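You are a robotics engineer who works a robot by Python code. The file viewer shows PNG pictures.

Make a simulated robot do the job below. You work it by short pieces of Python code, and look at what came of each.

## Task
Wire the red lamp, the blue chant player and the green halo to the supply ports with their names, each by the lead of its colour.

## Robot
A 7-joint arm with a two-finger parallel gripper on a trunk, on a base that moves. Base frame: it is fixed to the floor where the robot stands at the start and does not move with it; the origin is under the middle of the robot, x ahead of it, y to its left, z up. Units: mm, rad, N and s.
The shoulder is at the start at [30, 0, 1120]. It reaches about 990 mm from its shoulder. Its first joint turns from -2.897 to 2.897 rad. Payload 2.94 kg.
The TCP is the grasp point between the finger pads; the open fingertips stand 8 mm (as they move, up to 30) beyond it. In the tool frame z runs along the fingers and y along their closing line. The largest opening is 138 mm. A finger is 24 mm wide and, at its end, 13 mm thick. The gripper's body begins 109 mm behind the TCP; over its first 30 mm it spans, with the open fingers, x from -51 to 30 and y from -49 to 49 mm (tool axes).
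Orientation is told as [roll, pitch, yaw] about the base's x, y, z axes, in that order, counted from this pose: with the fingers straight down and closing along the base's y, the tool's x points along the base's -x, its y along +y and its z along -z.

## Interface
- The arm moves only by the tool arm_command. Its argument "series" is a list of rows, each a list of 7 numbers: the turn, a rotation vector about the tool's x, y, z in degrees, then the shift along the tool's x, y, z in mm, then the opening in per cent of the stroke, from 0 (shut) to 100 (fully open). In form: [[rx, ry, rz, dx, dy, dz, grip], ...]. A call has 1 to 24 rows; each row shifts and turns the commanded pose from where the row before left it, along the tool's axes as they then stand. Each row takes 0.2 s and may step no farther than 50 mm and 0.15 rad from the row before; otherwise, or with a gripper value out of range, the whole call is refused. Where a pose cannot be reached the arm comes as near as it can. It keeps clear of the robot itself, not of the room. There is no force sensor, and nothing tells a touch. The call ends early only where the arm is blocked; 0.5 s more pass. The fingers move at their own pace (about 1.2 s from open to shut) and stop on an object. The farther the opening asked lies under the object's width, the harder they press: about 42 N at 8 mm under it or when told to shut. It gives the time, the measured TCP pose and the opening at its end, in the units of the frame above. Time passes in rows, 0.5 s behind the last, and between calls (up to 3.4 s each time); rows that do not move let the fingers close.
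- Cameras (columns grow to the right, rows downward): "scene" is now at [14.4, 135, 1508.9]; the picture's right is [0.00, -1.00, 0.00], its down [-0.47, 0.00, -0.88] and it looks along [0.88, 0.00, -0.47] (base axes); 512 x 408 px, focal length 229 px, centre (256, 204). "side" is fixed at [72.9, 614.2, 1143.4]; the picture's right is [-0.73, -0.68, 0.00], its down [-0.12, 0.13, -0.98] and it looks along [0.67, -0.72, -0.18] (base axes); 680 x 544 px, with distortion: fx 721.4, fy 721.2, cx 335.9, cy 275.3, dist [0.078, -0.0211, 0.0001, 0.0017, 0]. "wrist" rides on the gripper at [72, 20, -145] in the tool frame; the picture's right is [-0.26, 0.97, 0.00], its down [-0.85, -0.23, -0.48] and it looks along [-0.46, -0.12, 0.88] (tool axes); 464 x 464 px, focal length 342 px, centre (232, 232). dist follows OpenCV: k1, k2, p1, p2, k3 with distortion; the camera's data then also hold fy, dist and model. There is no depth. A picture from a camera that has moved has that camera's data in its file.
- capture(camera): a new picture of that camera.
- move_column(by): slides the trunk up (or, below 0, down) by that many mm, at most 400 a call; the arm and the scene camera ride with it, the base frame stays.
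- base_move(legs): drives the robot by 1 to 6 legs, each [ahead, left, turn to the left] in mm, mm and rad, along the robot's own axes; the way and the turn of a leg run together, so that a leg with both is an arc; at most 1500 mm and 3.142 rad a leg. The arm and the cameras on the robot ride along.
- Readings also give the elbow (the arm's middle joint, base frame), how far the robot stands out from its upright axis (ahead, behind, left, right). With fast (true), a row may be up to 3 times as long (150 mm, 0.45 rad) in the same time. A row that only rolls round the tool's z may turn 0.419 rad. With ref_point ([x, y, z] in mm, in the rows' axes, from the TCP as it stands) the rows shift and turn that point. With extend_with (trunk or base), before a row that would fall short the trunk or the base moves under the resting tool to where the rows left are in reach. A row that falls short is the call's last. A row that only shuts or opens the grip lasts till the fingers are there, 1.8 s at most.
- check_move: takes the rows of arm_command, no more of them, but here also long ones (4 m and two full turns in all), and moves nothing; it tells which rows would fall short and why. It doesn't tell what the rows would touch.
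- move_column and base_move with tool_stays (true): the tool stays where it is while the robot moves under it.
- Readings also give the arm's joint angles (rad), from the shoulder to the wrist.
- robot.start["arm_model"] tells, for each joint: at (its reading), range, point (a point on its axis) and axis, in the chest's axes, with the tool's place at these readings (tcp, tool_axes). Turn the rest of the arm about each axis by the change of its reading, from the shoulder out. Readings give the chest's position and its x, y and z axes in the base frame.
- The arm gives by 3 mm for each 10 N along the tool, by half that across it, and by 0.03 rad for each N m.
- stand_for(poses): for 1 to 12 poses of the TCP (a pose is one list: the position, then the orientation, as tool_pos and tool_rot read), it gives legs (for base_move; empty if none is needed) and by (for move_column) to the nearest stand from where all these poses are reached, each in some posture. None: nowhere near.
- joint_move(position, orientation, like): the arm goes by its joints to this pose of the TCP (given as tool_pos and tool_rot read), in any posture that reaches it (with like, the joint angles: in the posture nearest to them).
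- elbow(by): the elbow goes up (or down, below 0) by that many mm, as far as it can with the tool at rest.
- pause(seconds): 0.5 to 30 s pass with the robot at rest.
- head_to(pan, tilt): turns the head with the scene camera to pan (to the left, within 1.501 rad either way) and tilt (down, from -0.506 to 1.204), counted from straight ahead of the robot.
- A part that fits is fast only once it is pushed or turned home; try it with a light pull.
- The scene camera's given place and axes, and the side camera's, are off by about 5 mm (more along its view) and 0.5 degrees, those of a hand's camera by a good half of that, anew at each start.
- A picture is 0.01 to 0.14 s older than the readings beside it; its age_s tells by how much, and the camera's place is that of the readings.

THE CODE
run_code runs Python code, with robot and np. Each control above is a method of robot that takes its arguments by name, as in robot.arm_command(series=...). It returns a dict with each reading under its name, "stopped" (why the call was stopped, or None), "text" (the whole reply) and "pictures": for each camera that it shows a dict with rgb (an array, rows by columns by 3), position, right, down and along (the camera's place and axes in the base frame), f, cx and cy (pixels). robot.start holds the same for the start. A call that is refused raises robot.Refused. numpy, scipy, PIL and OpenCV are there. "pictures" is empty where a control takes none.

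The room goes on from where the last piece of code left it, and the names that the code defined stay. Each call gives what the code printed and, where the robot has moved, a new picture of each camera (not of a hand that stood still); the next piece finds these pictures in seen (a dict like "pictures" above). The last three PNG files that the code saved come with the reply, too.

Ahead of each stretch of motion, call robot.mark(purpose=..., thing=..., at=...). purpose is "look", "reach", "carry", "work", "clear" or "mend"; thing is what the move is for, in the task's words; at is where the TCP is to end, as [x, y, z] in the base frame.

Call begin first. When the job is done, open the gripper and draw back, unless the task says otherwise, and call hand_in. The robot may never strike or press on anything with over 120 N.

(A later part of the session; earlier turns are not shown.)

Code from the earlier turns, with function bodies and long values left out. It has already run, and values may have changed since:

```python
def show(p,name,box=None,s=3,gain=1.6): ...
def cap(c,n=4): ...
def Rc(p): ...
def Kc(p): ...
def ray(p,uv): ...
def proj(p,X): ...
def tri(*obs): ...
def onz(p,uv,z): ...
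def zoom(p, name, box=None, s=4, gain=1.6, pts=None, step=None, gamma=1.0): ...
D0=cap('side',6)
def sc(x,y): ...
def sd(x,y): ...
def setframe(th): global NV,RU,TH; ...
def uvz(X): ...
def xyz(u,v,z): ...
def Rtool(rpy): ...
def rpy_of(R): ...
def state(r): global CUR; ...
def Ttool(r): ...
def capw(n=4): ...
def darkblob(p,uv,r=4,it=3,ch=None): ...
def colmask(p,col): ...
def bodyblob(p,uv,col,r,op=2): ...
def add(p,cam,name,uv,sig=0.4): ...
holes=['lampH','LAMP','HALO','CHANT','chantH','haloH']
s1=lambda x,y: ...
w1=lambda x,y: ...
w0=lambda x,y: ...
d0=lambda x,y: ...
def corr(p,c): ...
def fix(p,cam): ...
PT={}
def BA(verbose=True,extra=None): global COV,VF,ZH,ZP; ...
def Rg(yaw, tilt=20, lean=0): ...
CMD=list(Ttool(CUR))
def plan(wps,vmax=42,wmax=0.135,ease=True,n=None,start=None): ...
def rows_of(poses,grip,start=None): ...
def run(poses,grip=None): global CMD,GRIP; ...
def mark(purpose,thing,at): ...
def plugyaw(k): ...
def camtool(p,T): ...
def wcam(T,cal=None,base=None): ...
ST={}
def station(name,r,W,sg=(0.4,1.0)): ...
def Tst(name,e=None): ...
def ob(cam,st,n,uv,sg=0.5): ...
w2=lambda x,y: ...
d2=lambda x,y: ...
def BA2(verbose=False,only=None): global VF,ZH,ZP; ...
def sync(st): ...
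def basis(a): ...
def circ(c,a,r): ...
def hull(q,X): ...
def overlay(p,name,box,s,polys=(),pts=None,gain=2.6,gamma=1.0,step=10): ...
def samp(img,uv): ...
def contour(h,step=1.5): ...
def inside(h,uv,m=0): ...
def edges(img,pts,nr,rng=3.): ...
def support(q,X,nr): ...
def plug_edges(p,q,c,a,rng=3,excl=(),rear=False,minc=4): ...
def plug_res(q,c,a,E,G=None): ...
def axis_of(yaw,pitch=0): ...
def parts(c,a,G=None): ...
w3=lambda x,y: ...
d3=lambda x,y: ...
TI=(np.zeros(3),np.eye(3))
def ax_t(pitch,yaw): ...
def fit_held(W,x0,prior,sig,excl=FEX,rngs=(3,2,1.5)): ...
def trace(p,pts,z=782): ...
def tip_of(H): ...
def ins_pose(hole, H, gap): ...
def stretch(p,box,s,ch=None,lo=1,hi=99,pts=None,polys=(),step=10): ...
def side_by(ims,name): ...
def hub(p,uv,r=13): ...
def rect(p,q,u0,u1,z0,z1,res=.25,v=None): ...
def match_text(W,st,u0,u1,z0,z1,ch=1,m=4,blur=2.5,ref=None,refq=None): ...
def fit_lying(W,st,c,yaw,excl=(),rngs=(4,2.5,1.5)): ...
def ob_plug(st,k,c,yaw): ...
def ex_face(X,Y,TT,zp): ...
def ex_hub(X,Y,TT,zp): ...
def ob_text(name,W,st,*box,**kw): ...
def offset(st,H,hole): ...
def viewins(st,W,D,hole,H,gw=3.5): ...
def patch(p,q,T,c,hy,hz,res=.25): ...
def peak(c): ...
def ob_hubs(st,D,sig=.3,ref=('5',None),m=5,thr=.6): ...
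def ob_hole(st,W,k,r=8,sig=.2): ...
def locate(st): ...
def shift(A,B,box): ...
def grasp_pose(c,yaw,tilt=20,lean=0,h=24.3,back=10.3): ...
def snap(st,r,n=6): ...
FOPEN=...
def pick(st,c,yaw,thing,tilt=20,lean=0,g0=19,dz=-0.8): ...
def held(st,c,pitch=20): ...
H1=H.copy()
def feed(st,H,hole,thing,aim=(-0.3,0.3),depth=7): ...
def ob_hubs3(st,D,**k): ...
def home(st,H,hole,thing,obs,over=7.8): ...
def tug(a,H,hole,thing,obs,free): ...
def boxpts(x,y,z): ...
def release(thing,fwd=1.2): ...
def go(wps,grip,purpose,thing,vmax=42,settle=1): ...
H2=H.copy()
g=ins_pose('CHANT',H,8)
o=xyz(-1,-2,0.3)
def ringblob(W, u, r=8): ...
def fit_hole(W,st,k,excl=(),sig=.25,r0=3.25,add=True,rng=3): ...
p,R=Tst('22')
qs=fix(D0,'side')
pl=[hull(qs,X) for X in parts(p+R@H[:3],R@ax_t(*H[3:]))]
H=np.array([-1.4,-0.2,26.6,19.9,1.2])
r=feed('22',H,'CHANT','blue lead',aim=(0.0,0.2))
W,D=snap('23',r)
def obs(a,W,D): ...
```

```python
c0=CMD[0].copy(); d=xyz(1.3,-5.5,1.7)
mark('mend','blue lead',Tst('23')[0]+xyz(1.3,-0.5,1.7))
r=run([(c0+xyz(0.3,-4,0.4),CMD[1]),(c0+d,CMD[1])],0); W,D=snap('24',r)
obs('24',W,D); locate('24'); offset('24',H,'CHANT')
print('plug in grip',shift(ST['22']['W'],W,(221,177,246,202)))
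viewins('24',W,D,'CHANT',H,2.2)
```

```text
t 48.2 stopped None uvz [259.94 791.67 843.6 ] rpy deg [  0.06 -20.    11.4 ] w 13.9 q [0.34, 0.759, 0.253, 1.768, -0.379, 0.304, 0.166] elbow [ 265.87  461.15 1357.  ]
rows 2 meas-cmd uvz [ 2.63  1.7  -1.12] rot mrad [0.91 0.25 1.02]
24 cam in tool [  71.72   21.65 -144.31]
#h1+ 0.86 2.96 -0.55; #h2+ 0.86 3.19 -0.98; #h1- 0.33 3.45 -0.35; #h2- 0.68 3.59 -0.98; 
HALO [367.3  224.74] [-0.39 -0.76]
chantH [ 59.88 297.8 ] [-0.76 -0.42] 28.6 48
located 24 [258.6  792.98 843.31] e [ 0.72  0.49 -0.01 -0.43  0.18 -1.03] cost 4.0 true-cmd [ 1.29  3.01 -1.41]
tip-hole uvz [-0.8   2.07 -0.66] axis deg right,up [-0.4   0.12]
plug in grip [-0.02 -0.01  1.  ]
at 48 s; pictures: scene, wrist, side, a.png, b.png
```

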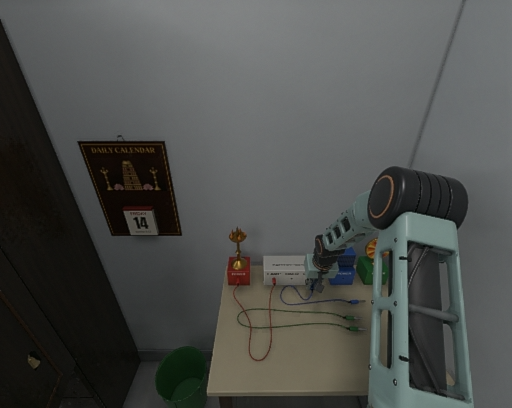

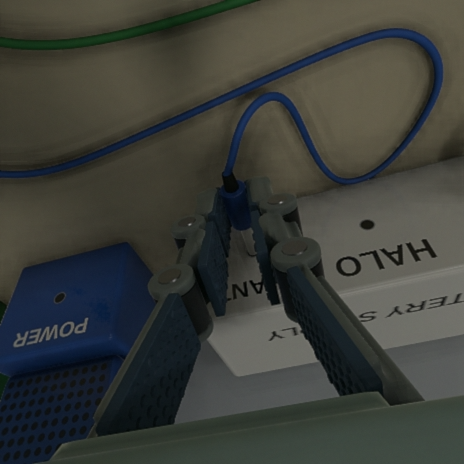

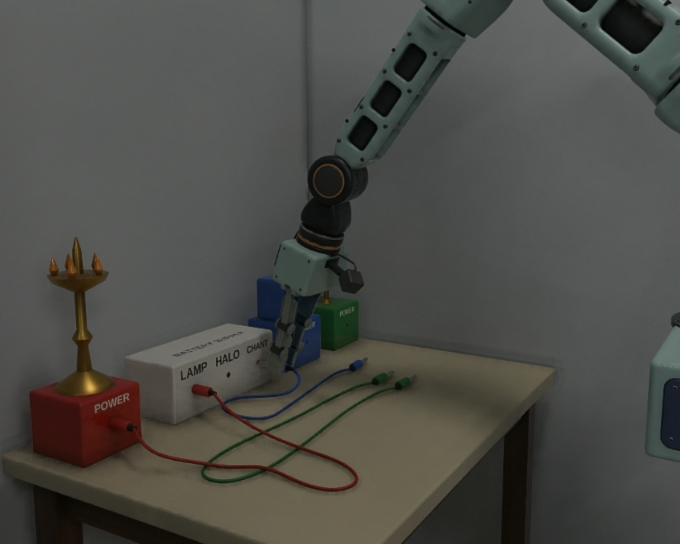

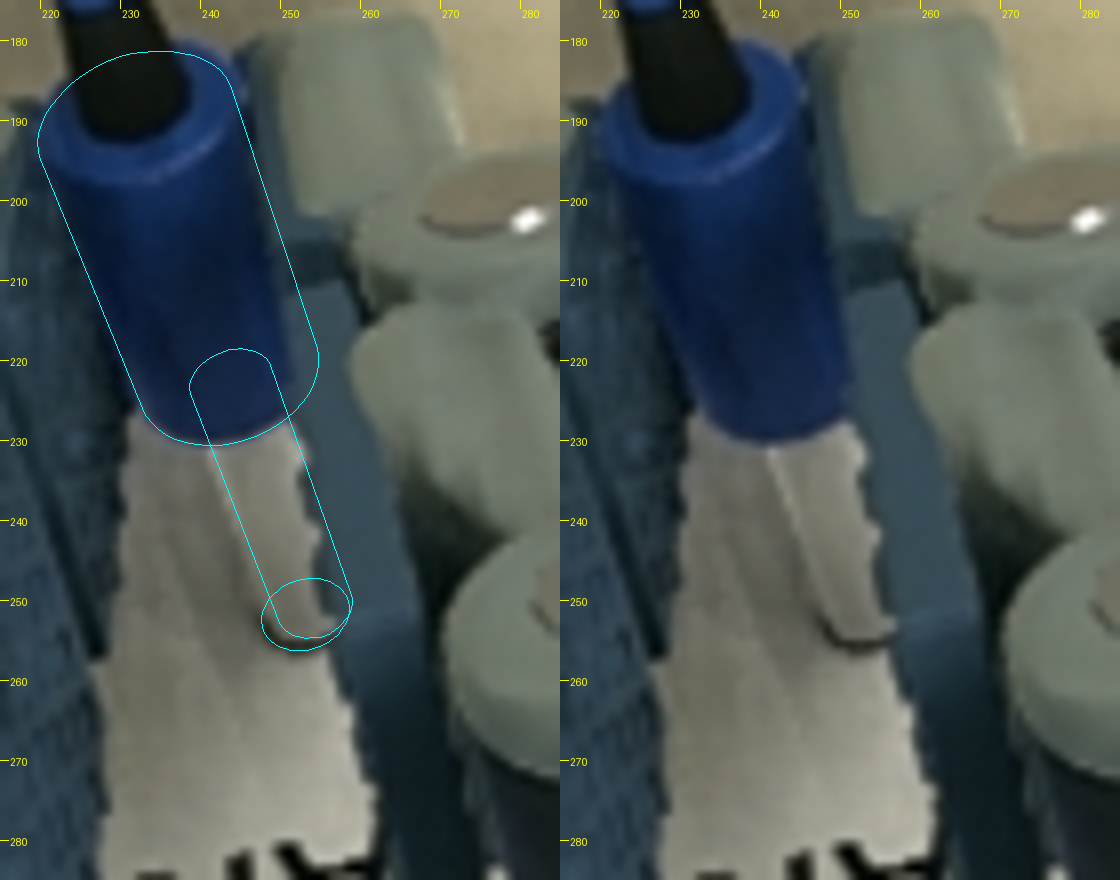

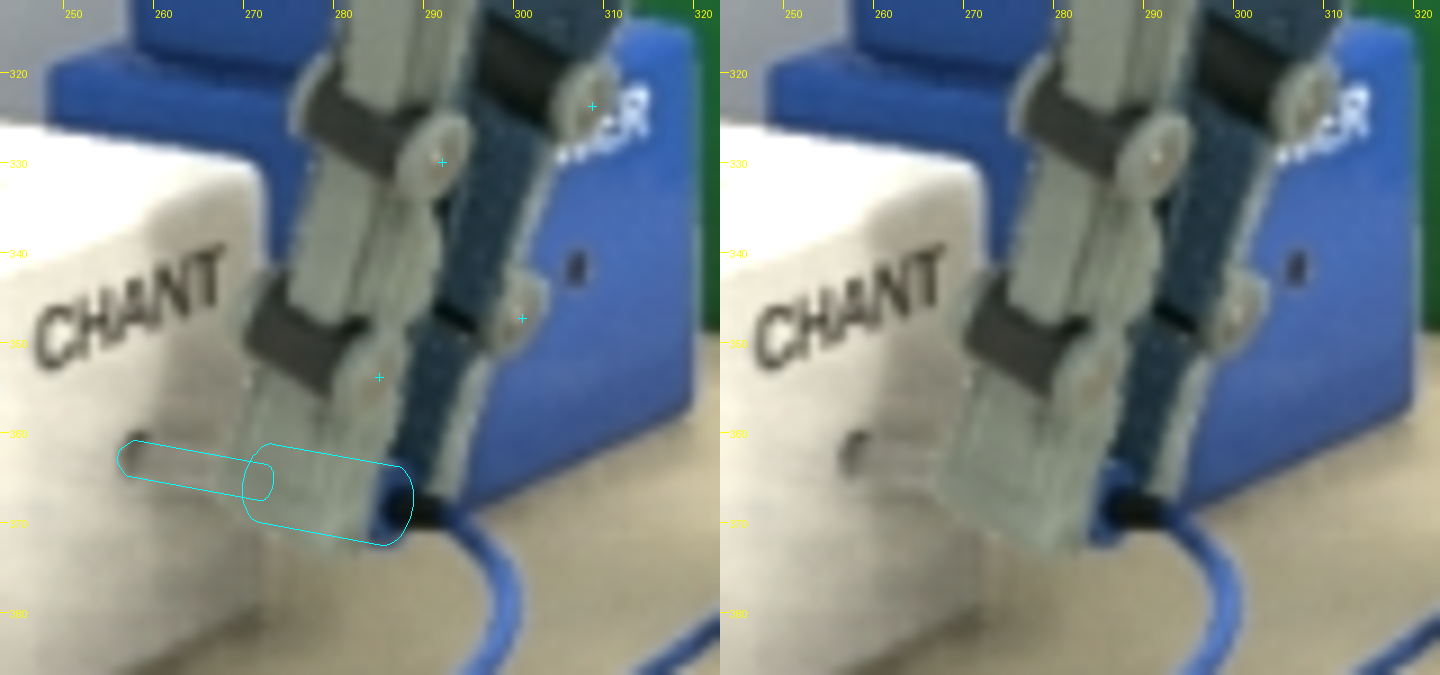

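```python
c0=CMD[0].copy(); mark('work','blue lead',Tst('24')[0]+xyz(0.6,6,0.7))
r=run([(c0+xyz(0.6,s,0.7),CMD[1]) for s in (0.5,3,6)],0); W,D=snap('25',r)
obs('25',W,D); locate('25'); offset('25',H,'CHANT')
print('plug in grip',shift(ST['22']['W'],W,(221,177,246,202)))
viewins('25',W,D,'CHANT',H,2.2)
```

```text
t 49.1 stopped None uvz [258.52 796.47 844.3 ] rpy deg [  0.11 -19.65  11.4 ] w 13.9 q [0.346, 0.77, 0.262, 1.747, -0.377, 0.321, 0.157] elbow [ 266.99  461.63 1354.4 ]
rows 3 meas-cmd uvz [ 0.61  0.5  -1.12] rot mrad [0.65 6.32 1.36]
25 cam in tool [  72.15   19.36 -143.81]
#h1+ 0.86 -2.29 0.23; #h2+ 0.86 -1.91 -0.03; #h1- 0.42 -0.93 -0.18; #h2- 0.65 -2.05 -0.08; 
HALO [367.71 221.1 ] [0.67 0.47]
chantH [ 57.5  295.11] [ 1.84 -0.13] 27.4 48
located 25 [259.11 795.85 844.06] e [-0.83 -0.74  0.4  -0.45 -0.11  0.18] cost 1.6 true-cmd [ 1.2  -0.12 -1.36]
tip-hole uvz [-0.44  4.78 -0.24] axis deg right,up [-0.53 -0.25]
plug in grip [-0.    0.01  1.  ]
at 49 s; pictures: scene, wrist, side, a.png, b.png
```

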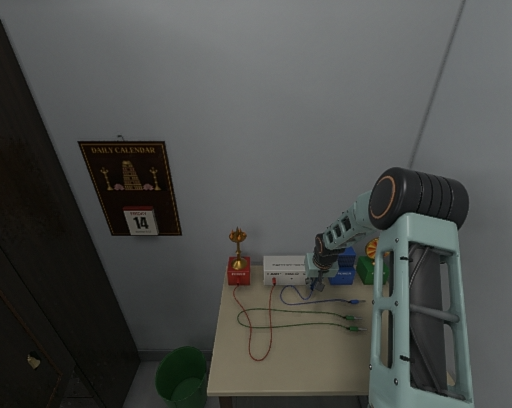

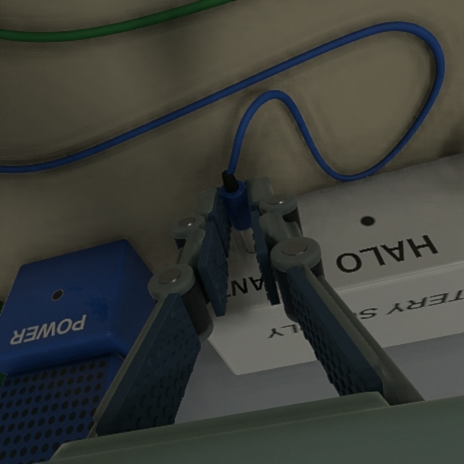

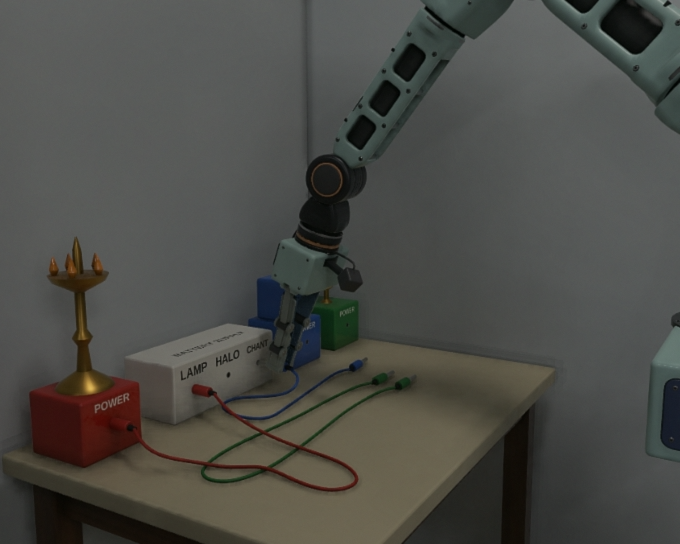

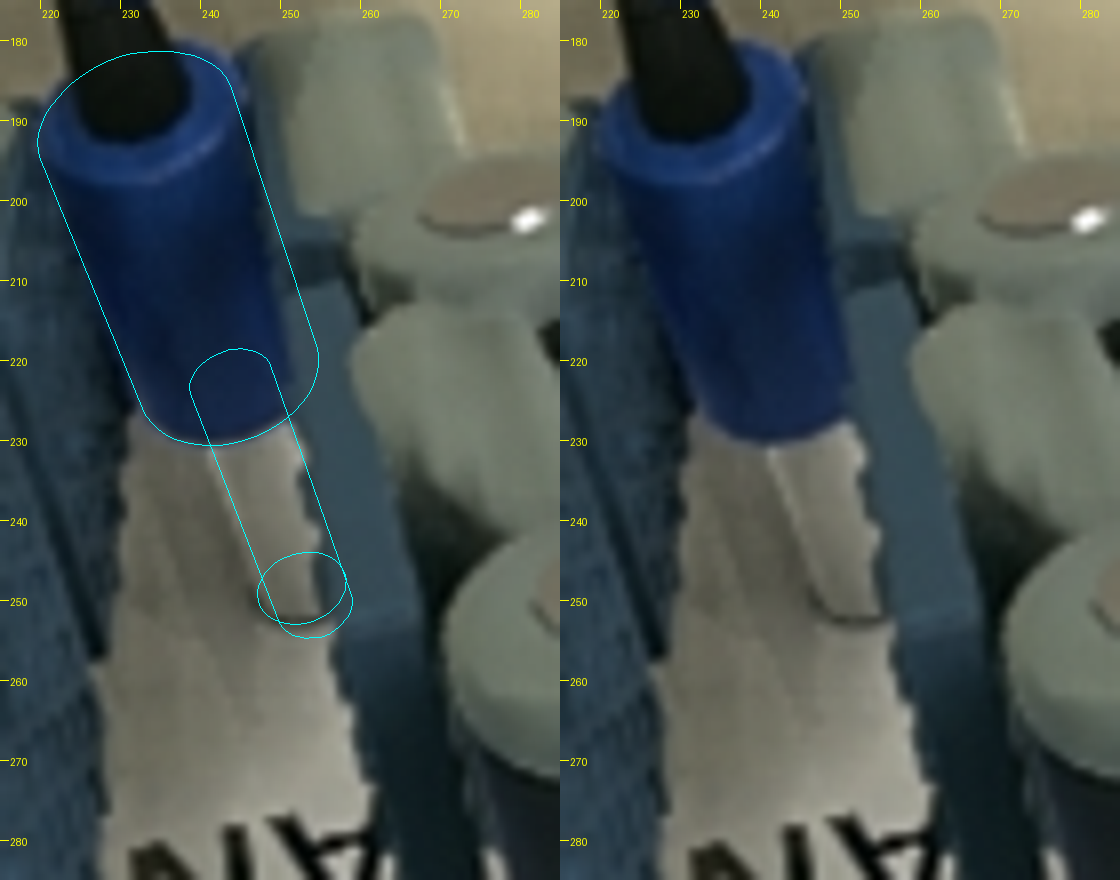

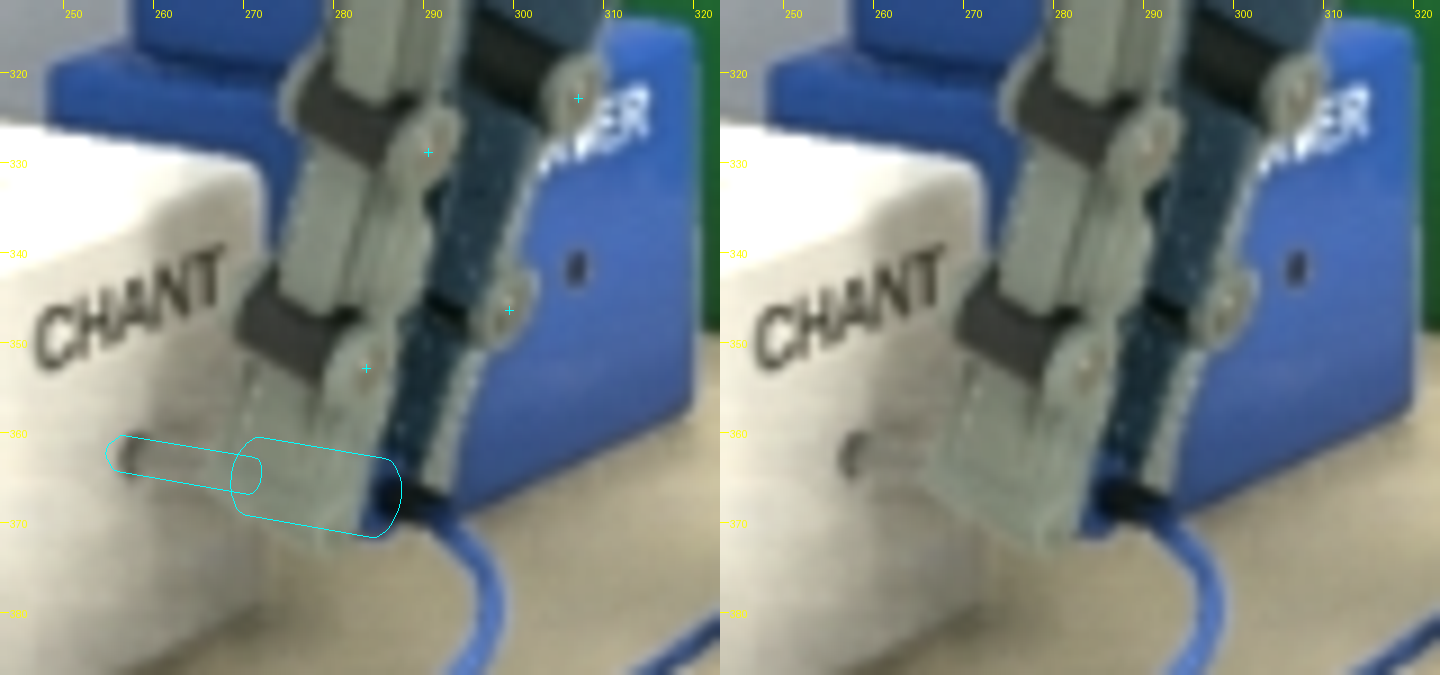

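```python
c0=CMD[0].copy(); mark('work','blue lead',Tst('25')[0]+xyz(0.2,5,0.2))
r=run([(c0+xyz(0.2,s,0.2),CMD[1]) for s in (2.5,5)],0); W,D=snap('26',r)
obs('26',W,D); locate('26'); offset('26',H,'CHANT')
print('plug in grip',shift(ST['22']['W'],W,(221,177,246,202)))
```

```text
t 49.8 stopped None uvz [259.11 801.15 845.8 ] rpy deg [  0.23 -19.54  11.4 ] w 13.9 q [0.346, 0.778, 0.267, 1.728, -0.374, 0.335, 0.152] elbow [ 268.19  465.77 1353.9 ]
rows 2 meas-cmd uvz [1.01 0.18 0.18] rot mrad [2.1  8.65 2.03]
26 cam in tool [  73.31   19.63 -143.93]
#h1+ 0.86 -1.44 1.48; #h2+ 0.86 -2.08 1.16; #h1- 0.31 -1.27 1.06; #h2- 0.54 -1.13 1.23; 
HALO [367.85 216.  ] [1.02 1.88]
chantH [ 53.15 291.5 ] [0.8  1.12] 28.7 48
located 26 [259.26 800.25 844.32] e [-0.65 -0.44 -0.75 -0.96 -0.01  0.5 ] cost 2.3 true-cmd [ 1.16 -0.72 -1.31]
tip-hole uvz [-0.42  9.15 -0.06] axis deg right,up [-0.63 -0.33]
plug in grip [-0.01  0.01  1.  ]
at 50 s; pictures: scene, wrist, side
```

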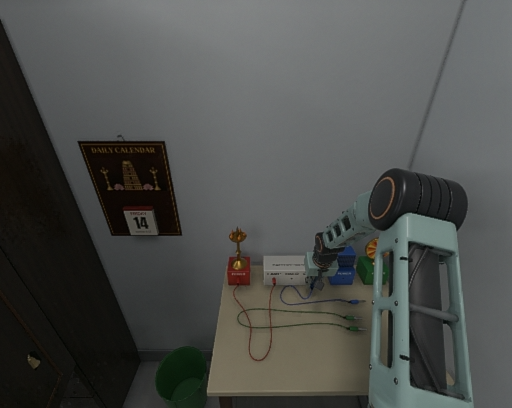

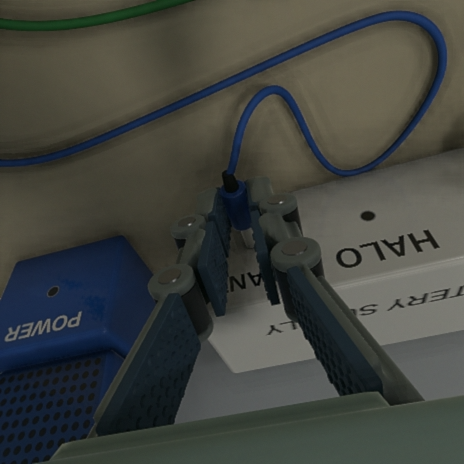

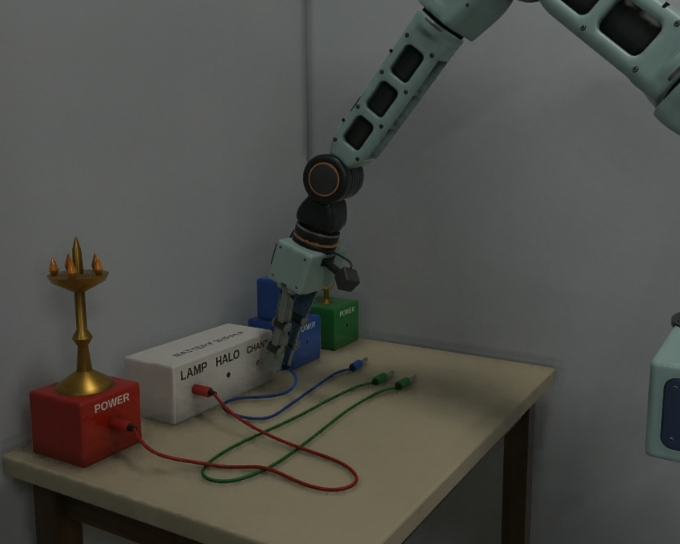

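```python
def home(st,H,hole,thing,obs,lag=-6.0,free=2.0):
    n=int(st); e=uvz(offset(st,H,hole)); rem=29.9-e[1]; c0=CMD[0].copy(); over=uvz(Tst(st)[0]-CMD[0])[1]-lag; print('rem',rem,'over',over)
    mark('work',thing,Tst(st)[0]+NV*rem)
    r=run([(c0+NV*s,CMD[1]) for s in (rem*.18,rem*.45,rem*.72,rem,rem+.4*over,rem+.72*over,rem+over,rem+over)],0)
    a=str(n+1); W,D=snap(a,r); obs(a,W,D); locate(a); d=uvz(offset(a,H,hole))[1]
    print('plug in grip',shift(ST[st]['W'],W,(221,177,246,202)))
    if d<29.3: print('NOT HOME'); return False
    return tug(a,H,hole,thing,obs,free)
home('26',H,'CHANT','blue lead',obs)
print('for comparison'); offset('12',H1,'lampH'); offset('19',H2,'LAMP')
```

```text
tip-hole uvz [-0.42  9.15 -0.06] axis deg right,up [-0.63 -0.33]
rem 20.752374182425314 over 5.277944151369701
t 51.5 stopped None uvz [258.88 821.97 844.6 ] rpy deg [  0.17 -19.14  11.46] w 13.9 q [0.335, 0.826, 0.272, 1.632, -0.367, 0.394, 0.141] elbow [ 270.42  476.64 1337.6 ]
rows 8 meas-cmd uvz [ 0.77 -5.04 -1.02] rot mrad [-0.21 15.33  2.69]
27 cam in tool [  73.91   19.88 -145.62]
#h1+ 0.86 0.9 -0.26; #h2+ 0.85 0.6 -0.38; #h1- 0.22 2.25 -0.22; #h2- 0.42 1.75 -0.25; 
HALO [368.98 189.64] [ 1.1  -0.24]
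chantH [ 31.36 274.19] [ 0.1  -0.29] 26.1 48
located 27 [259.12 821.57 844.31] e [ 0.45 -0.34 -0.25 -0.59  0.2   0.19] cost 1.6 true-cmd [ 1.01 -5.43 -1.32]
tip-hole uvz [-0.49 30.28 -0.46] axis deg right,up [-0.57 -0.76]
plug in grip [-0.03  0.05  0.99]
back 9.034190824290516
t 52.3 stopped None uvz [258.81 821.67 844.1 ] rpy deg [  0.23 -19.88  11.52] w 13.9 q [0.333, 0.815, 0.267, 1.653, -0.368, 0.368, 0.147] elbow [ 268.5   475.32 1344.  ]
rows 3 meas-cmd uvz [ 0.71  3.7  -1.52] rot mrad [3.28 2.77 4.04]
28 cam in tool [  73.97   20.65 -144.06]
#h1+ 0.81 1.07 -1.0; #h2+ 0.81 0.91 -1.55; #h1- 0.16 2.25 -1.62; #h2- 0.48 2.3 -1.55; 
HALO [369.04 189.74] [ 1.2  -1.33]
chantH [ 31.51 274.33] [ 1.64 -1.34] 26.8 48
located 28 [259.12 821.27 843.92] e [ 0.33 -0.74  0.64 -0.76  0.15 -0.68] cost 3.6 true-cmd [ 1.02  3.3  -1.71]
tip-hole uvz [-0.48 30.29 -0.2 ] axis deg right,up [-0.56 -0.05]
plug in grip [-0.02 -0.02  1.  ]
for comparison
tip-hole uvz [-0.56 30.14 -0.29] axis deg right,up [ 0.26 -0.01]
tip-hole uvz [-0.14 29.98 -0.54] axis deg right,up [-0.05 -0.21]
at 52 s; pictures: scene, wrist, side
```

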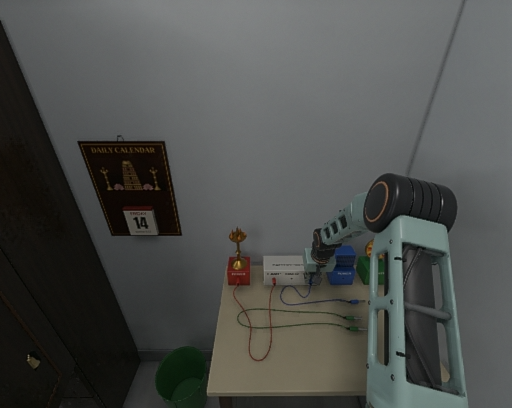

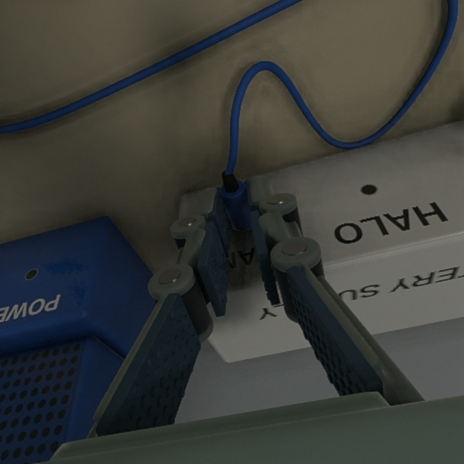

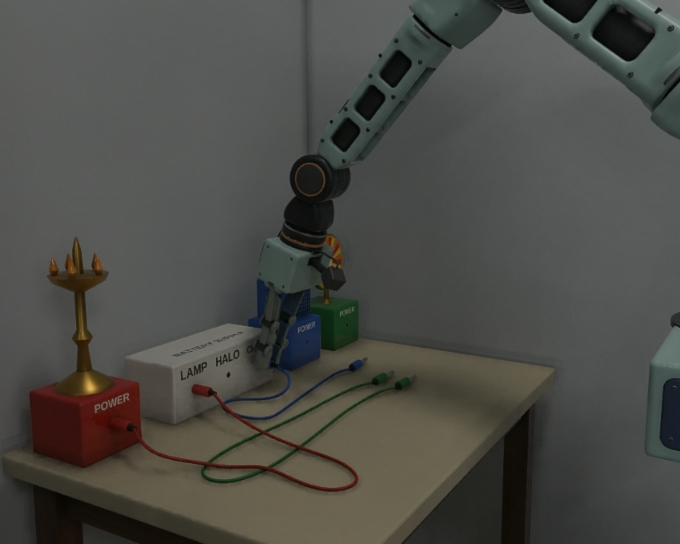

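```python
qs=fix(D0,'side')
for k in ('b2','g1','g2'):
    u=proj(qs,PT[k])[0].astype(int); print(k,shift(D0,ST['28']['D'],(u[0]-9,u[1]-7,u[0]+11,u[1]+7)))
release('blue lead')
g=grasp_pose(PT['b2'],plugyaw('b2')); pre=g[0]-g[1][:,2]*32; o=xyz(-0.5,-0.8,-1)
r=go([(xyz(280,785,895),Rg(-12)),(pre-g[1][:,2]*30+xyz(-12,0,0)+o,Rg(-78)),(pre+o,g[1])],19,'reach','blue lead',settle=0)
W,D=snap('29',r)
c,yaw=fit_lying(W,'29',PT['b2'],plugyaw('b2'),FOPEN)
q=wcam(Tst('29')); overlay(W,'a.png',(80,80,400,280),4,[hull(q,X) for X in parts(c,axis_of(yaw))+parts(PT['g1'],axis_of(plugyaw('g1')))],gain=2.5,pts=proj(q,PT['chantH']))
overlay(D,'b.png',(160,220,420,420),4.5,gain=2)
```

```text
b2 [-0.11 -0.04  0.97]
g1 [-0.08  0.06  0.97]
g2 [-0.01  0.13  0.97]
t 53.8 stopped None uvz [258.93 809.37 872.7 ] rpy deg [  0.17 -20.    11.34] w 26.5 q [0.356, 0.738, 0.288, 1.703, -0.353, 0.394, 0.136] elbow [ 265.46  453.06 1360.2 ]
rows 4 meas-cmd uvz [ 0.96  0.46 -1.11] rot mrad [2.75 0.62 0.71]
14 every row is in reach
t 57.0 stopped None uvz [394.77 758.92 839.3 ] rpy deg [ -0.23 -19.77 -74.6 ] w 26.5 q [-0.017, 0.908, -0.342, 1.499, -0.108, 0.682, 1.403] elbow [ 185.83  507.59 1314.2 ]
rows 14 meas-cmd uvz [ 3.01  1.22 -1.1 ] rot mrad [2.93 4.7  3.06]
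29 cam in tool [  73.55   19.29 -145.74]
lying [413.89 759.72 787.03] -86.8 rms 0.4 101
at 57 s; pictures: scene, wrist, side, a.png, b.png
```

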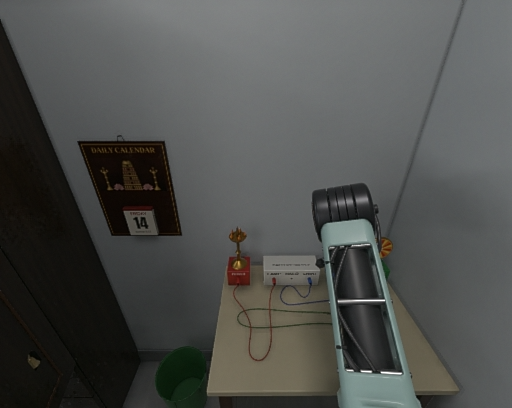

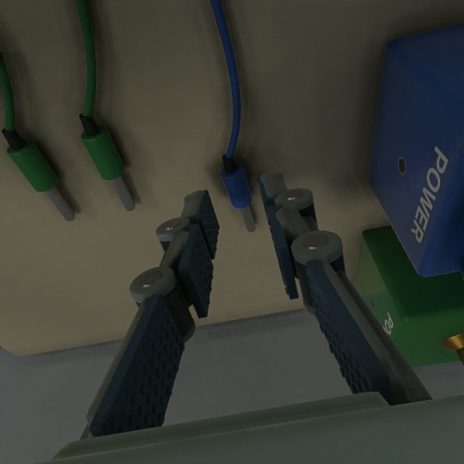

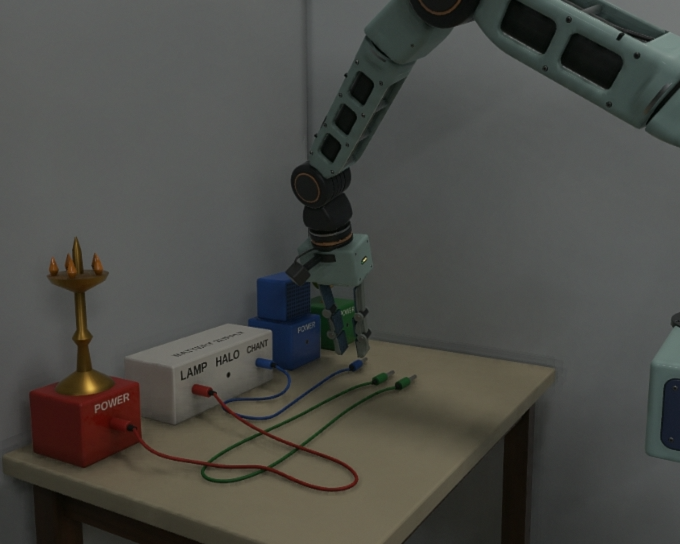

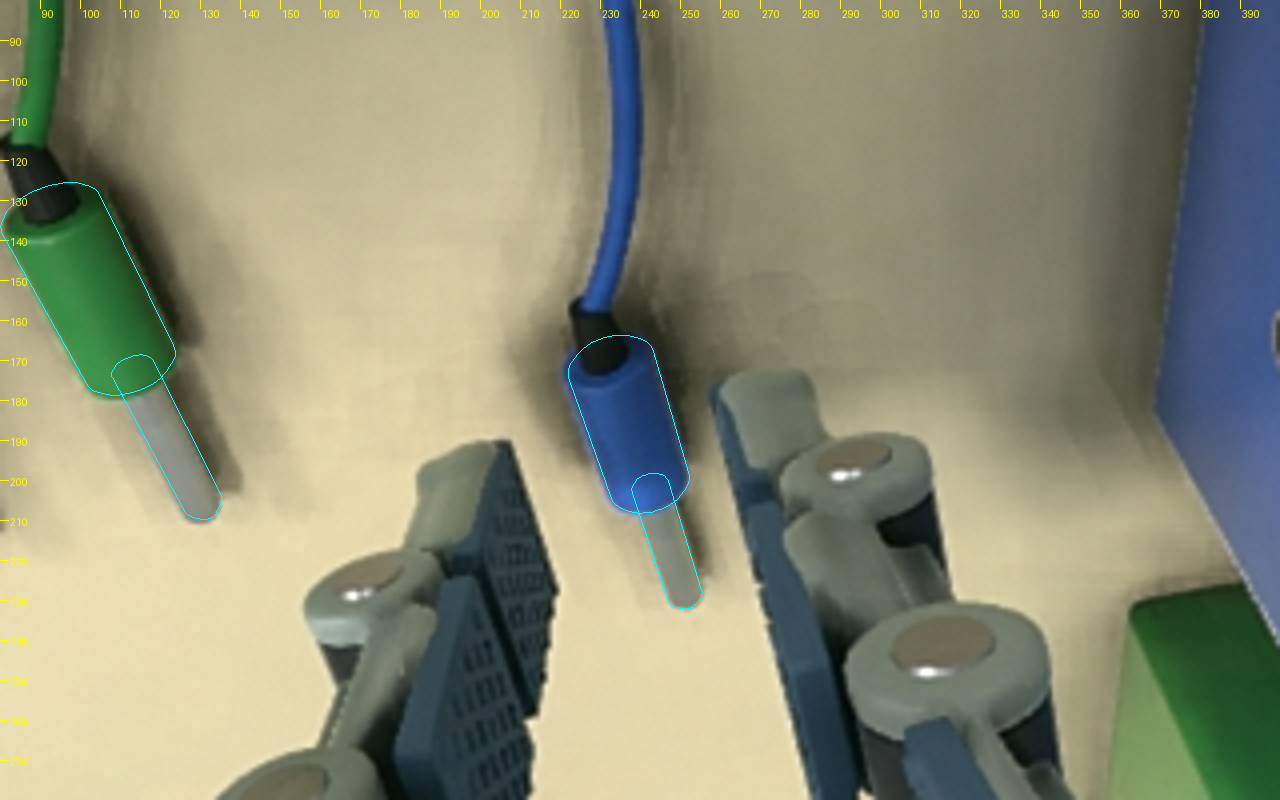

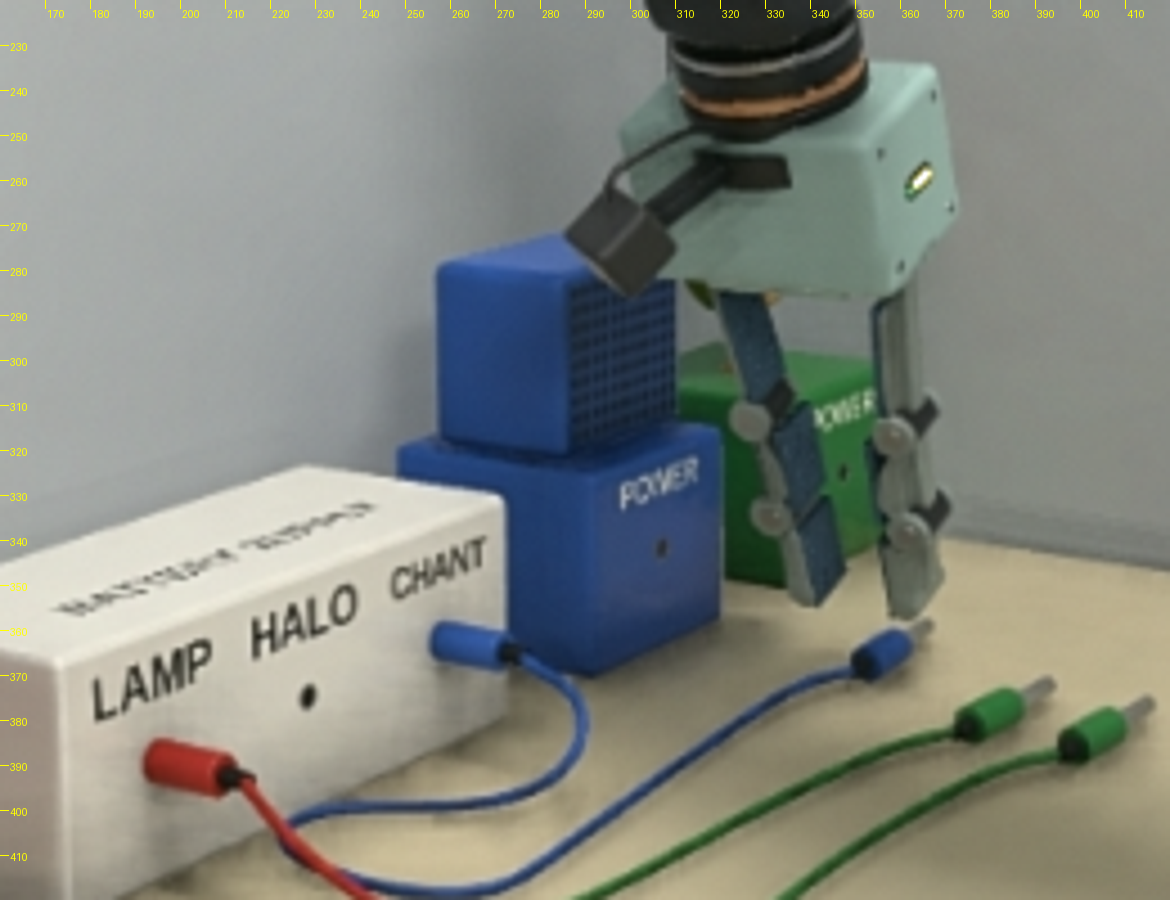

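```python
ob_plug('29','b2',c,yaw); fit_hole(W,'29','chantH',sig=.4); locate('29')
c,yaw=fit_lying(W,'29',PT['b2'],plugyaw('b2'),FOPEN)
r=pick('29',c,-86.9,'blue lead',dz=-0.2); W,D=snap('30',r)
H3=H.copy()
def held2(W,x0=(-1.5,0,26.6,20,0)): return fit_held(W,x0,lambda x:np.array([x[3]-20,x[1],x[4],x[2]-26.6]),[.4,.3,.7,.2],rngs=(3,2,1.3))
p,R=Tst('30'); print('expected',R.T@(c-p)); H=held2(W)
q=wcam(TI); side_by([overlay(W,None,(205,160,285,280),7,[hull(q,X) for X in parts(H[:3],ax_t(*H[3:]))],gain=3),overlay(D,None,(320,315,390,385),10)],'a.png')
```

```text
chantH [402.02 165.85] [-1.96  1.02] 22.5 48
located 29 [392.74 758.74 840.57] e [-0.25  1.36  1.23 -0.3   0.17  0.05] cost 4.6 true-cmd [0.99 1.03 0.17]
lying [413.75 759.76 787.03] -87.1 rms 0.48 99
move [ 10.72   0.47 -29.44]
t 59.2 stopped None uvz [403.19 759.57 810.8 ] rpy deg [  0.   -20.28 -75.06] w 14.2 q [-0.009, 0.97, -0.346, 1.482, -0.103, 0.637, 1.415] elbow [ 191.41  519.28 1298.8 ]
rows 7 meas-cmd uvz [ 0.71  1.4  -0.16] rot mrad [-1.74  2.66 -3.37]
30 cam in tool [  73.21   19.34 -144.11]
expected [-2.12 -0.11 25.39]
held [-2.08 -0.26 26.56 19.89  1.3 ] tip [-41.5    0.7   40.82] n [28, 17] rms 0.419331684713141
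at 59 s; pictures: scene, wrist, side, a.png
```

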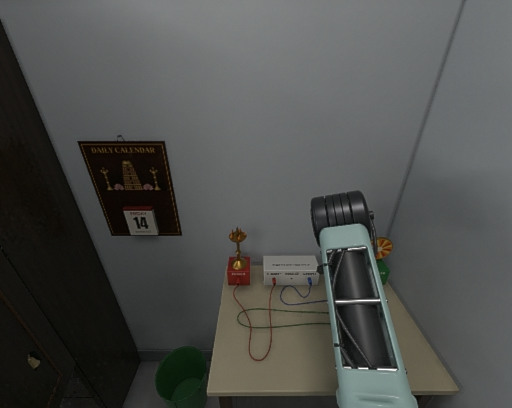

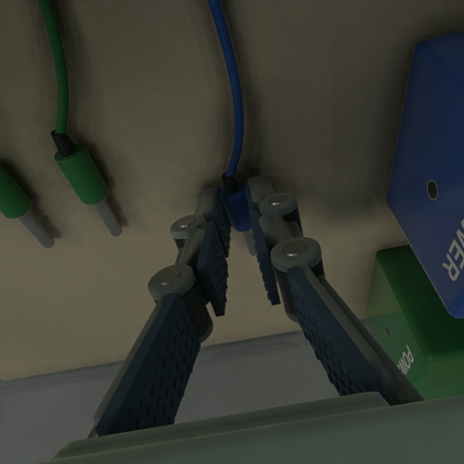

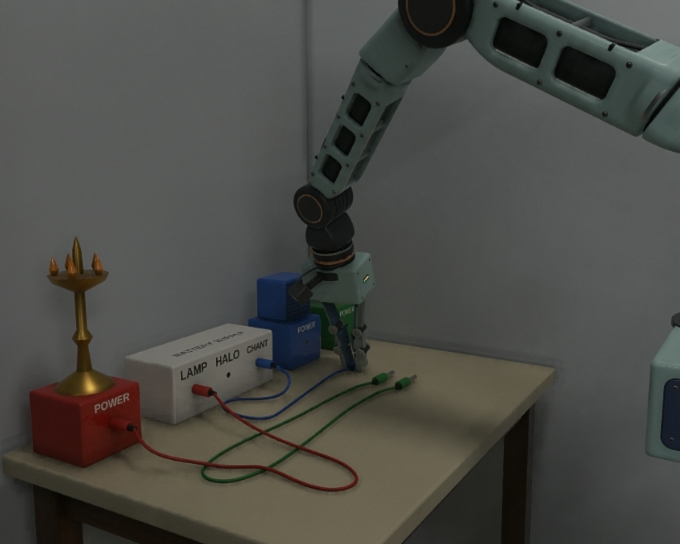

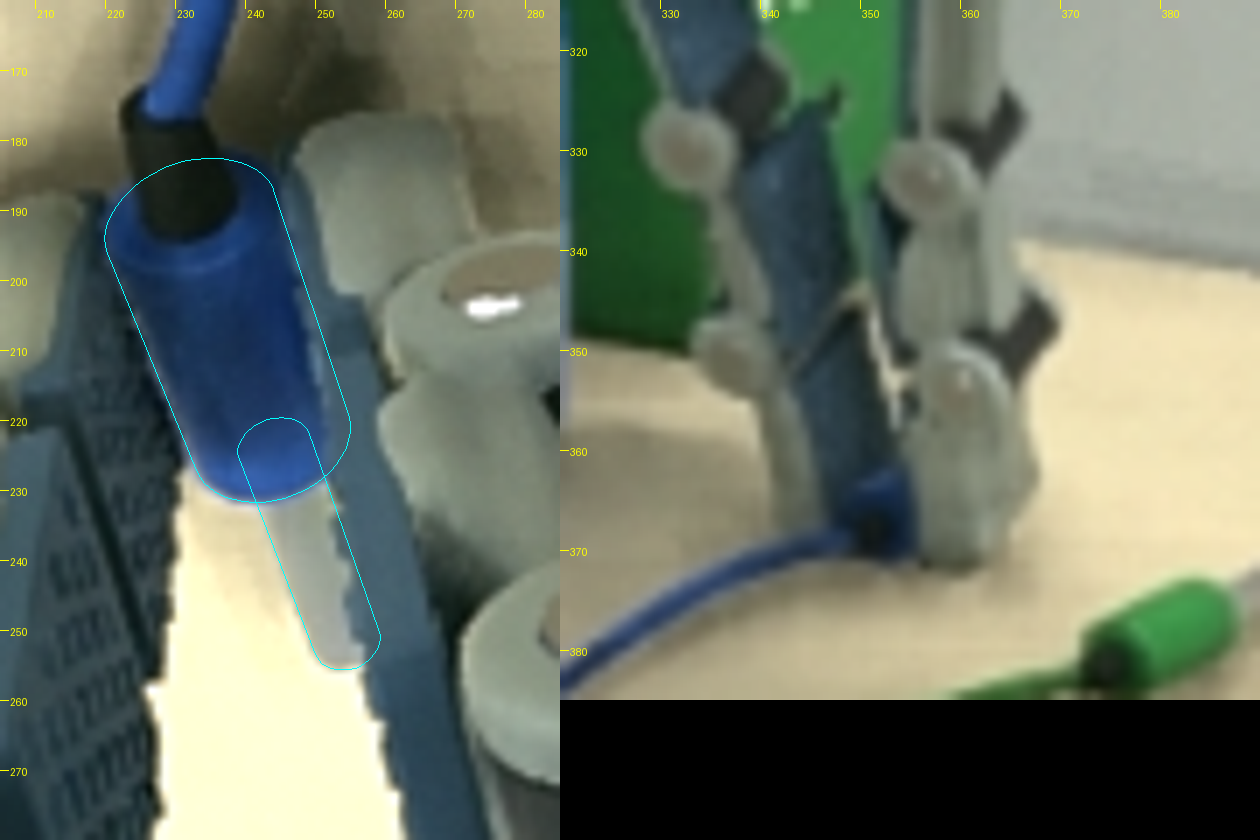

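```python
H=np.array([-2.05,-0.12,26.6,19.95,0.7])
def approach(hole,H,o,gap=6.5,run_in=16):
    g=ins_pose(hole,H,gap); return (g[0]+o-NV*run_in,g[1]),(g[0]+o,g[1])
def carry(wps,b,thing,vmax=30):
    ps=plan(wps,vmax=vmax); a=ps[-1]
    ps+=[(a[0]+(b[0]-a[0])*f_,b[1]) for f_ in (.35,.75,1)]
    ck=robot.check_move(series=rows_of(ps,0))['text']; print(len(ps),ck); assert ck.startswith('every')
    mark('carry',thing,b[0]); return run(ps,0)
a,b=approach('chantH',H,xyz(-1.2,-2,0.6),run_in=13); print(uvz(a[0]),uvz(b[0]))
r=carry([(CMD[0]+xyz(-4,3,24),Rg(-84)),(a[0]+xyz(1,-3,4),Rg(-30)),a],b,'blue lead')
W,D=snap('31',r,8)
ob_hubs3('31',D); locate('31')
viewins('31',W,D,'chantH',H,3); offset('31',H,'chantH')
```

```text
[393.09 768.75 844.42] [393.09 781.75 844.42]
17 every row is in reach
t 62.9 stopped None uvz [394.44 783.13 844.9 ] rpy deg [  0.34 -19.88  11.29] w 14.2 q [0.714, 0.846, 0.433, 1.648, -0.428, 0.408, -0.091] elbow [ 360.79  428.8  1332.8 ]
rows 17 meas-cmd uvz [1.35 1.39 0.48] rot mrad [ 5.3   2.28 -0.3 ]
31 cam in tool [  72.98   19.59 -144.52]
#h1+ 0.75 1.18 -0.97; #h2+ 0.78 1.16 -1.04; #h1- 0.0 5.0 -1.0; #h2- 0.7 0.55 -0.79; 
located 31 [394.52 783.25 845.01] e [ 0.27  0.09  0.51  0.02  0.06 -0.02] cost 0.4 true-cmd [1.43 1.5  0.59]
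tip-hole uvz [ 0.19 -7.02  1.14] axis deg right,up [ 0.09 -0.06]
at 63 s; pictures: scene, wrist, side, a.png, b.png
```

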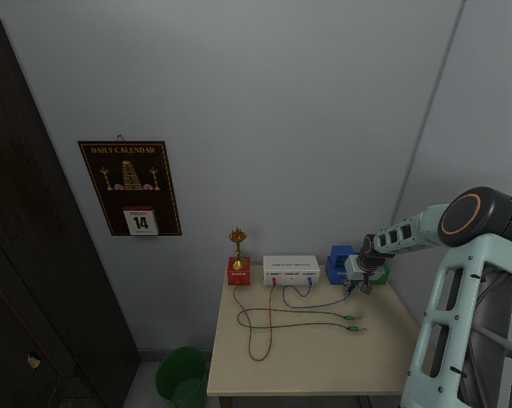

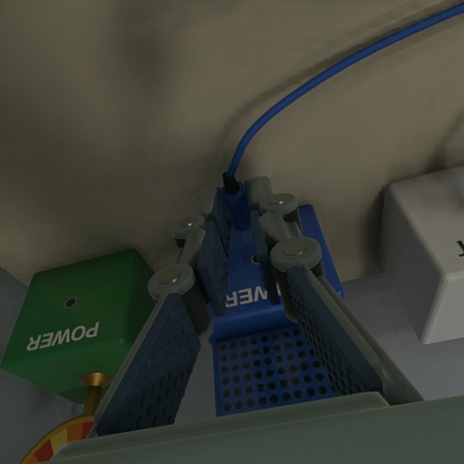

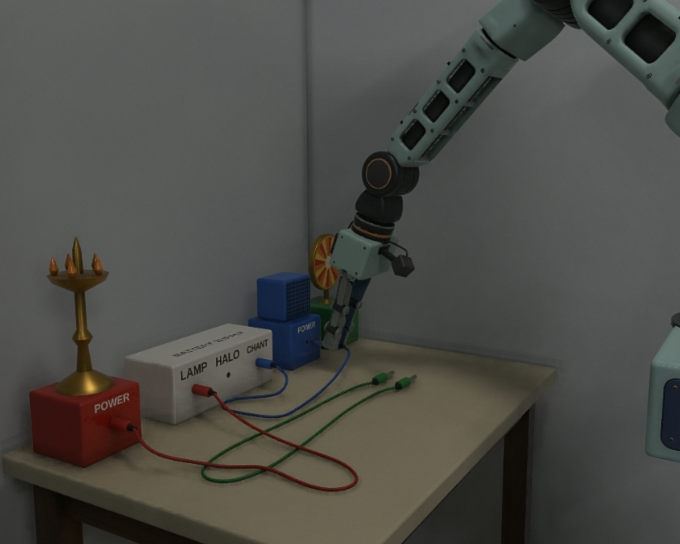

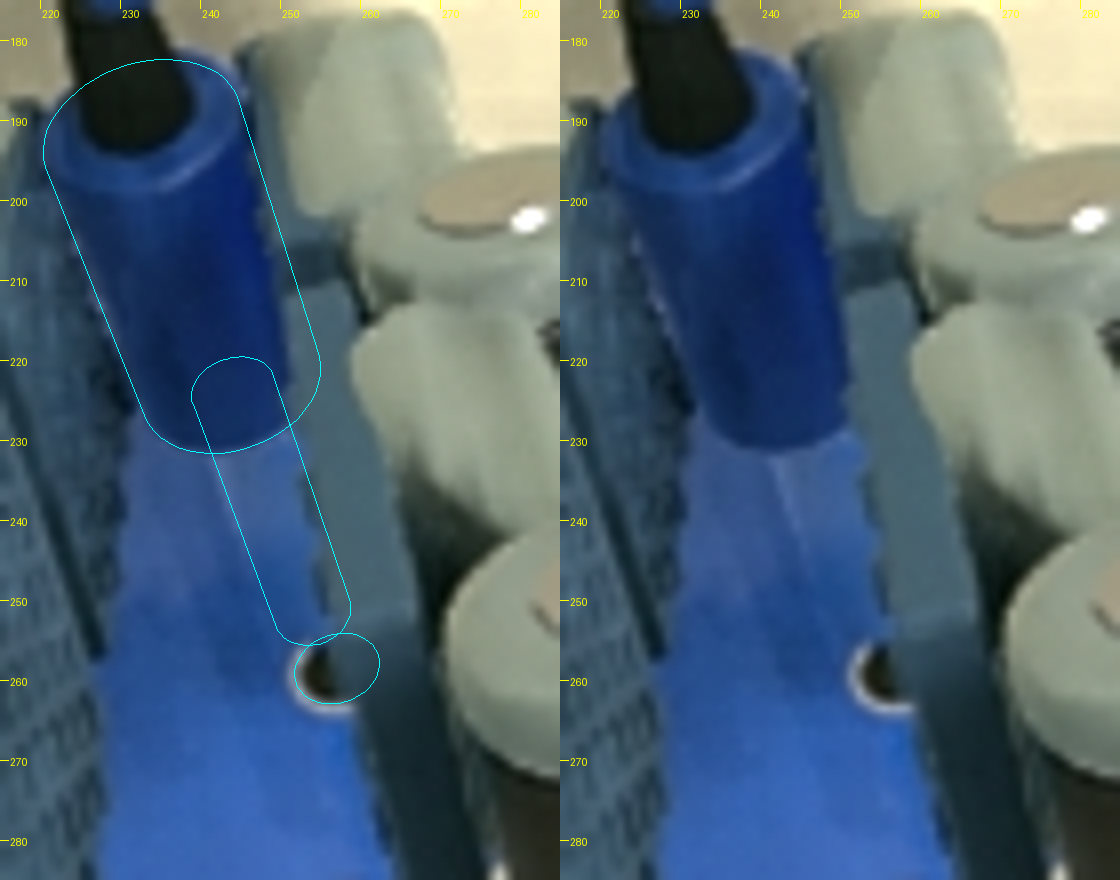

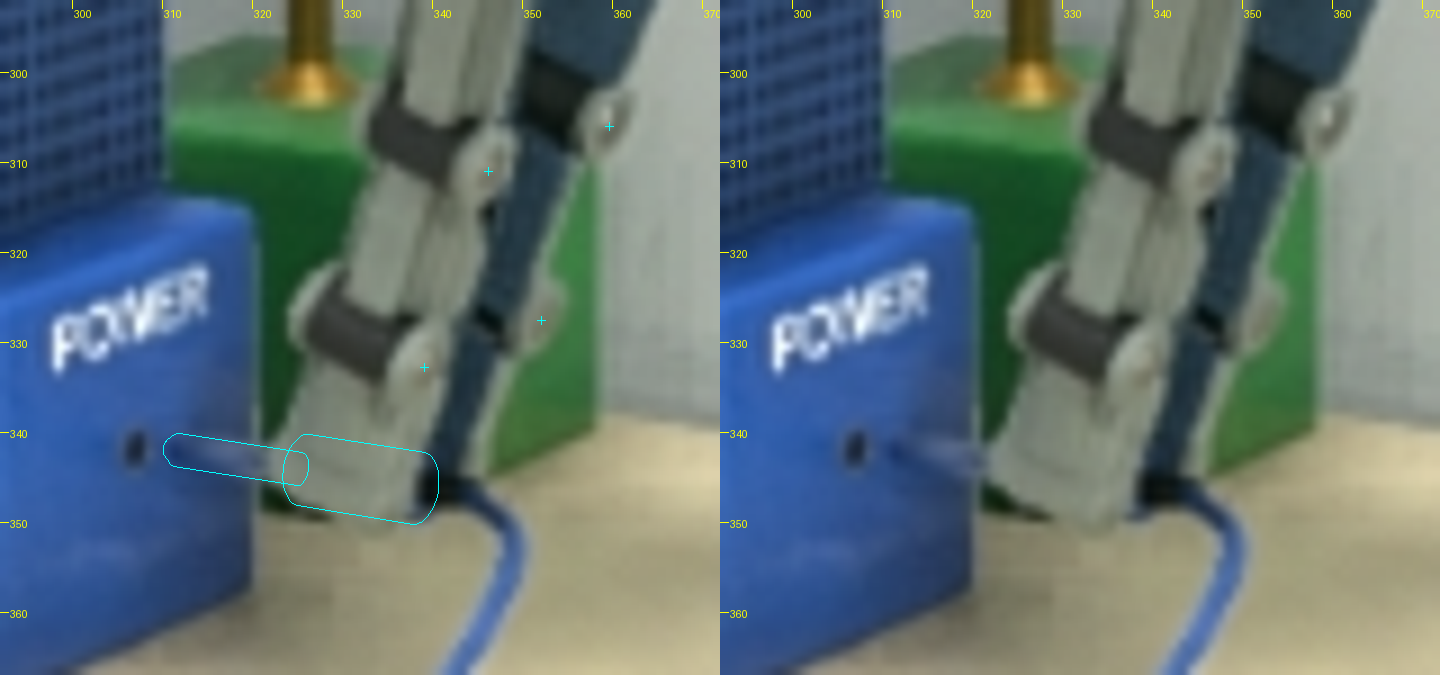

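```python
FR=[np.array([(252,232),(255.5,255),(259.5,266),(263,290),(300,290),(300,232)],float)]
fit_hole(W,'31','haloH'); fit_hole(W,'31','chantH',excl=FR+[hull(wcam(TI),parts(H[:3],ax_t(*H[3:]))[1])],sig=.35)
BA2(2,only=holes)
offset('31',H,'chantH'); offset('12',H1,'lampH'); offset('19',H2,'LAMP'); offset('28',H3,'CHANT'); offset('26',H3,'CHANT'); offset('17',H2,'LAMP')
viewins('31',W,D,'chantH',H,3)
```

```text
haloH [ 70.69 302.63] [ 1.14 -0.7 ] 23.2 48
chantH [257.72 258.68] [0.61 0.14] 35.4 16
cost 75.0 685 TH 12.1 VF,ZH,ZP,fw [843.03 819.86 787.13  11.82] sd [1.21 0.49 0.62 0.65 0.13]
{'wrist': array([-2.45,  0.14,  2.05, -5.93,  3.88,  0.9 ]), 'side': array([ 2.11,  3.89,  1.05, -4.14,  3.58, -3.57]), 'scene': array([-2.15,  3.68, -7.33,  3.26,  0.24, -0.35])} [0.22 0.39 0.54 1.3  1.17 0.78]
fingers {'a': array([15.8 , 28.12]), 'o': array([69.94,  7.55]), 'b': array([13.71, 27.6 ])}
CHANT [259.   843.07 819.89] [0.41 0.3  0.62]
HALO [188.78 843.1  819.94] [0.38 0.23 0.62]
LAMP [118.89 842.93 819.87] [0.44 0.29 0.62]
chantH [393.95 843.02 819.85] [0.41 0.34 0.62]
haloH [528.87 843.03 819.79] [0.55 0.53 0.63]
lampH [-21.11 843.06 819.82] [0.5  0.36 0.63]
#h1+ [12.84 20.35 -9.61] [0.26 0.14 0.62]
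#h1- [ 12.87 -20.13  -9.67] [0.26 0.15 0.63]
#h2+ [ 12.85  21.25 -49.35] [0.26 0.13 0.6 ]
#h2- [ 12.83 -21.16 -49.4 ] [0.27 0.16 0.63]
#rear [11.1   0.25 21.42] [0.43 0.3  0.95]
{'28': [0.3, -0.6, 0.6, -0.2, 0.2, -0.7], '29': [0.3, 0.6, 0.2, -0.0, 0.0, 0.1], '30': [0.0, 0.0, -0.0, -0.0, -0.0, -0.0], '31': [0.1, -0.1, 0.6, -0.6, -0.2, 0.0]}
('side', '31', {'#h1+': [0.1, -0.0], '#h2+': [0.1, 0.0]})
('wrist', '31', {'haloH': [-0.1, 0.1], 'chantH': [0.0, -0.2]})
tip-hole uvz [ 0.64 -6.86  0.85] axis deg right,up [ 0.07 -0.05]
tip-hole uvz [-0.53 30.32 -0.61] axis deg right,up [ 0.23 -0.01]
tip-hole uvz [-0.28 30.14 -0.85] axis deg right,up [-0.07 -0.21]
tip-hole uvz [-0.54 30.61 -0.6 ] axis deg right,up [-0.58 -0.04]
tip-hole uvz [-0.46  9.47 -0.44] axis deg right,up [-0.66 -0.33]
tip-hole uvz [ 0.02  7.55 -0.36] axis deg right,up [0.2  0.07]
at 63 s; pictures: a.png, b.png
```

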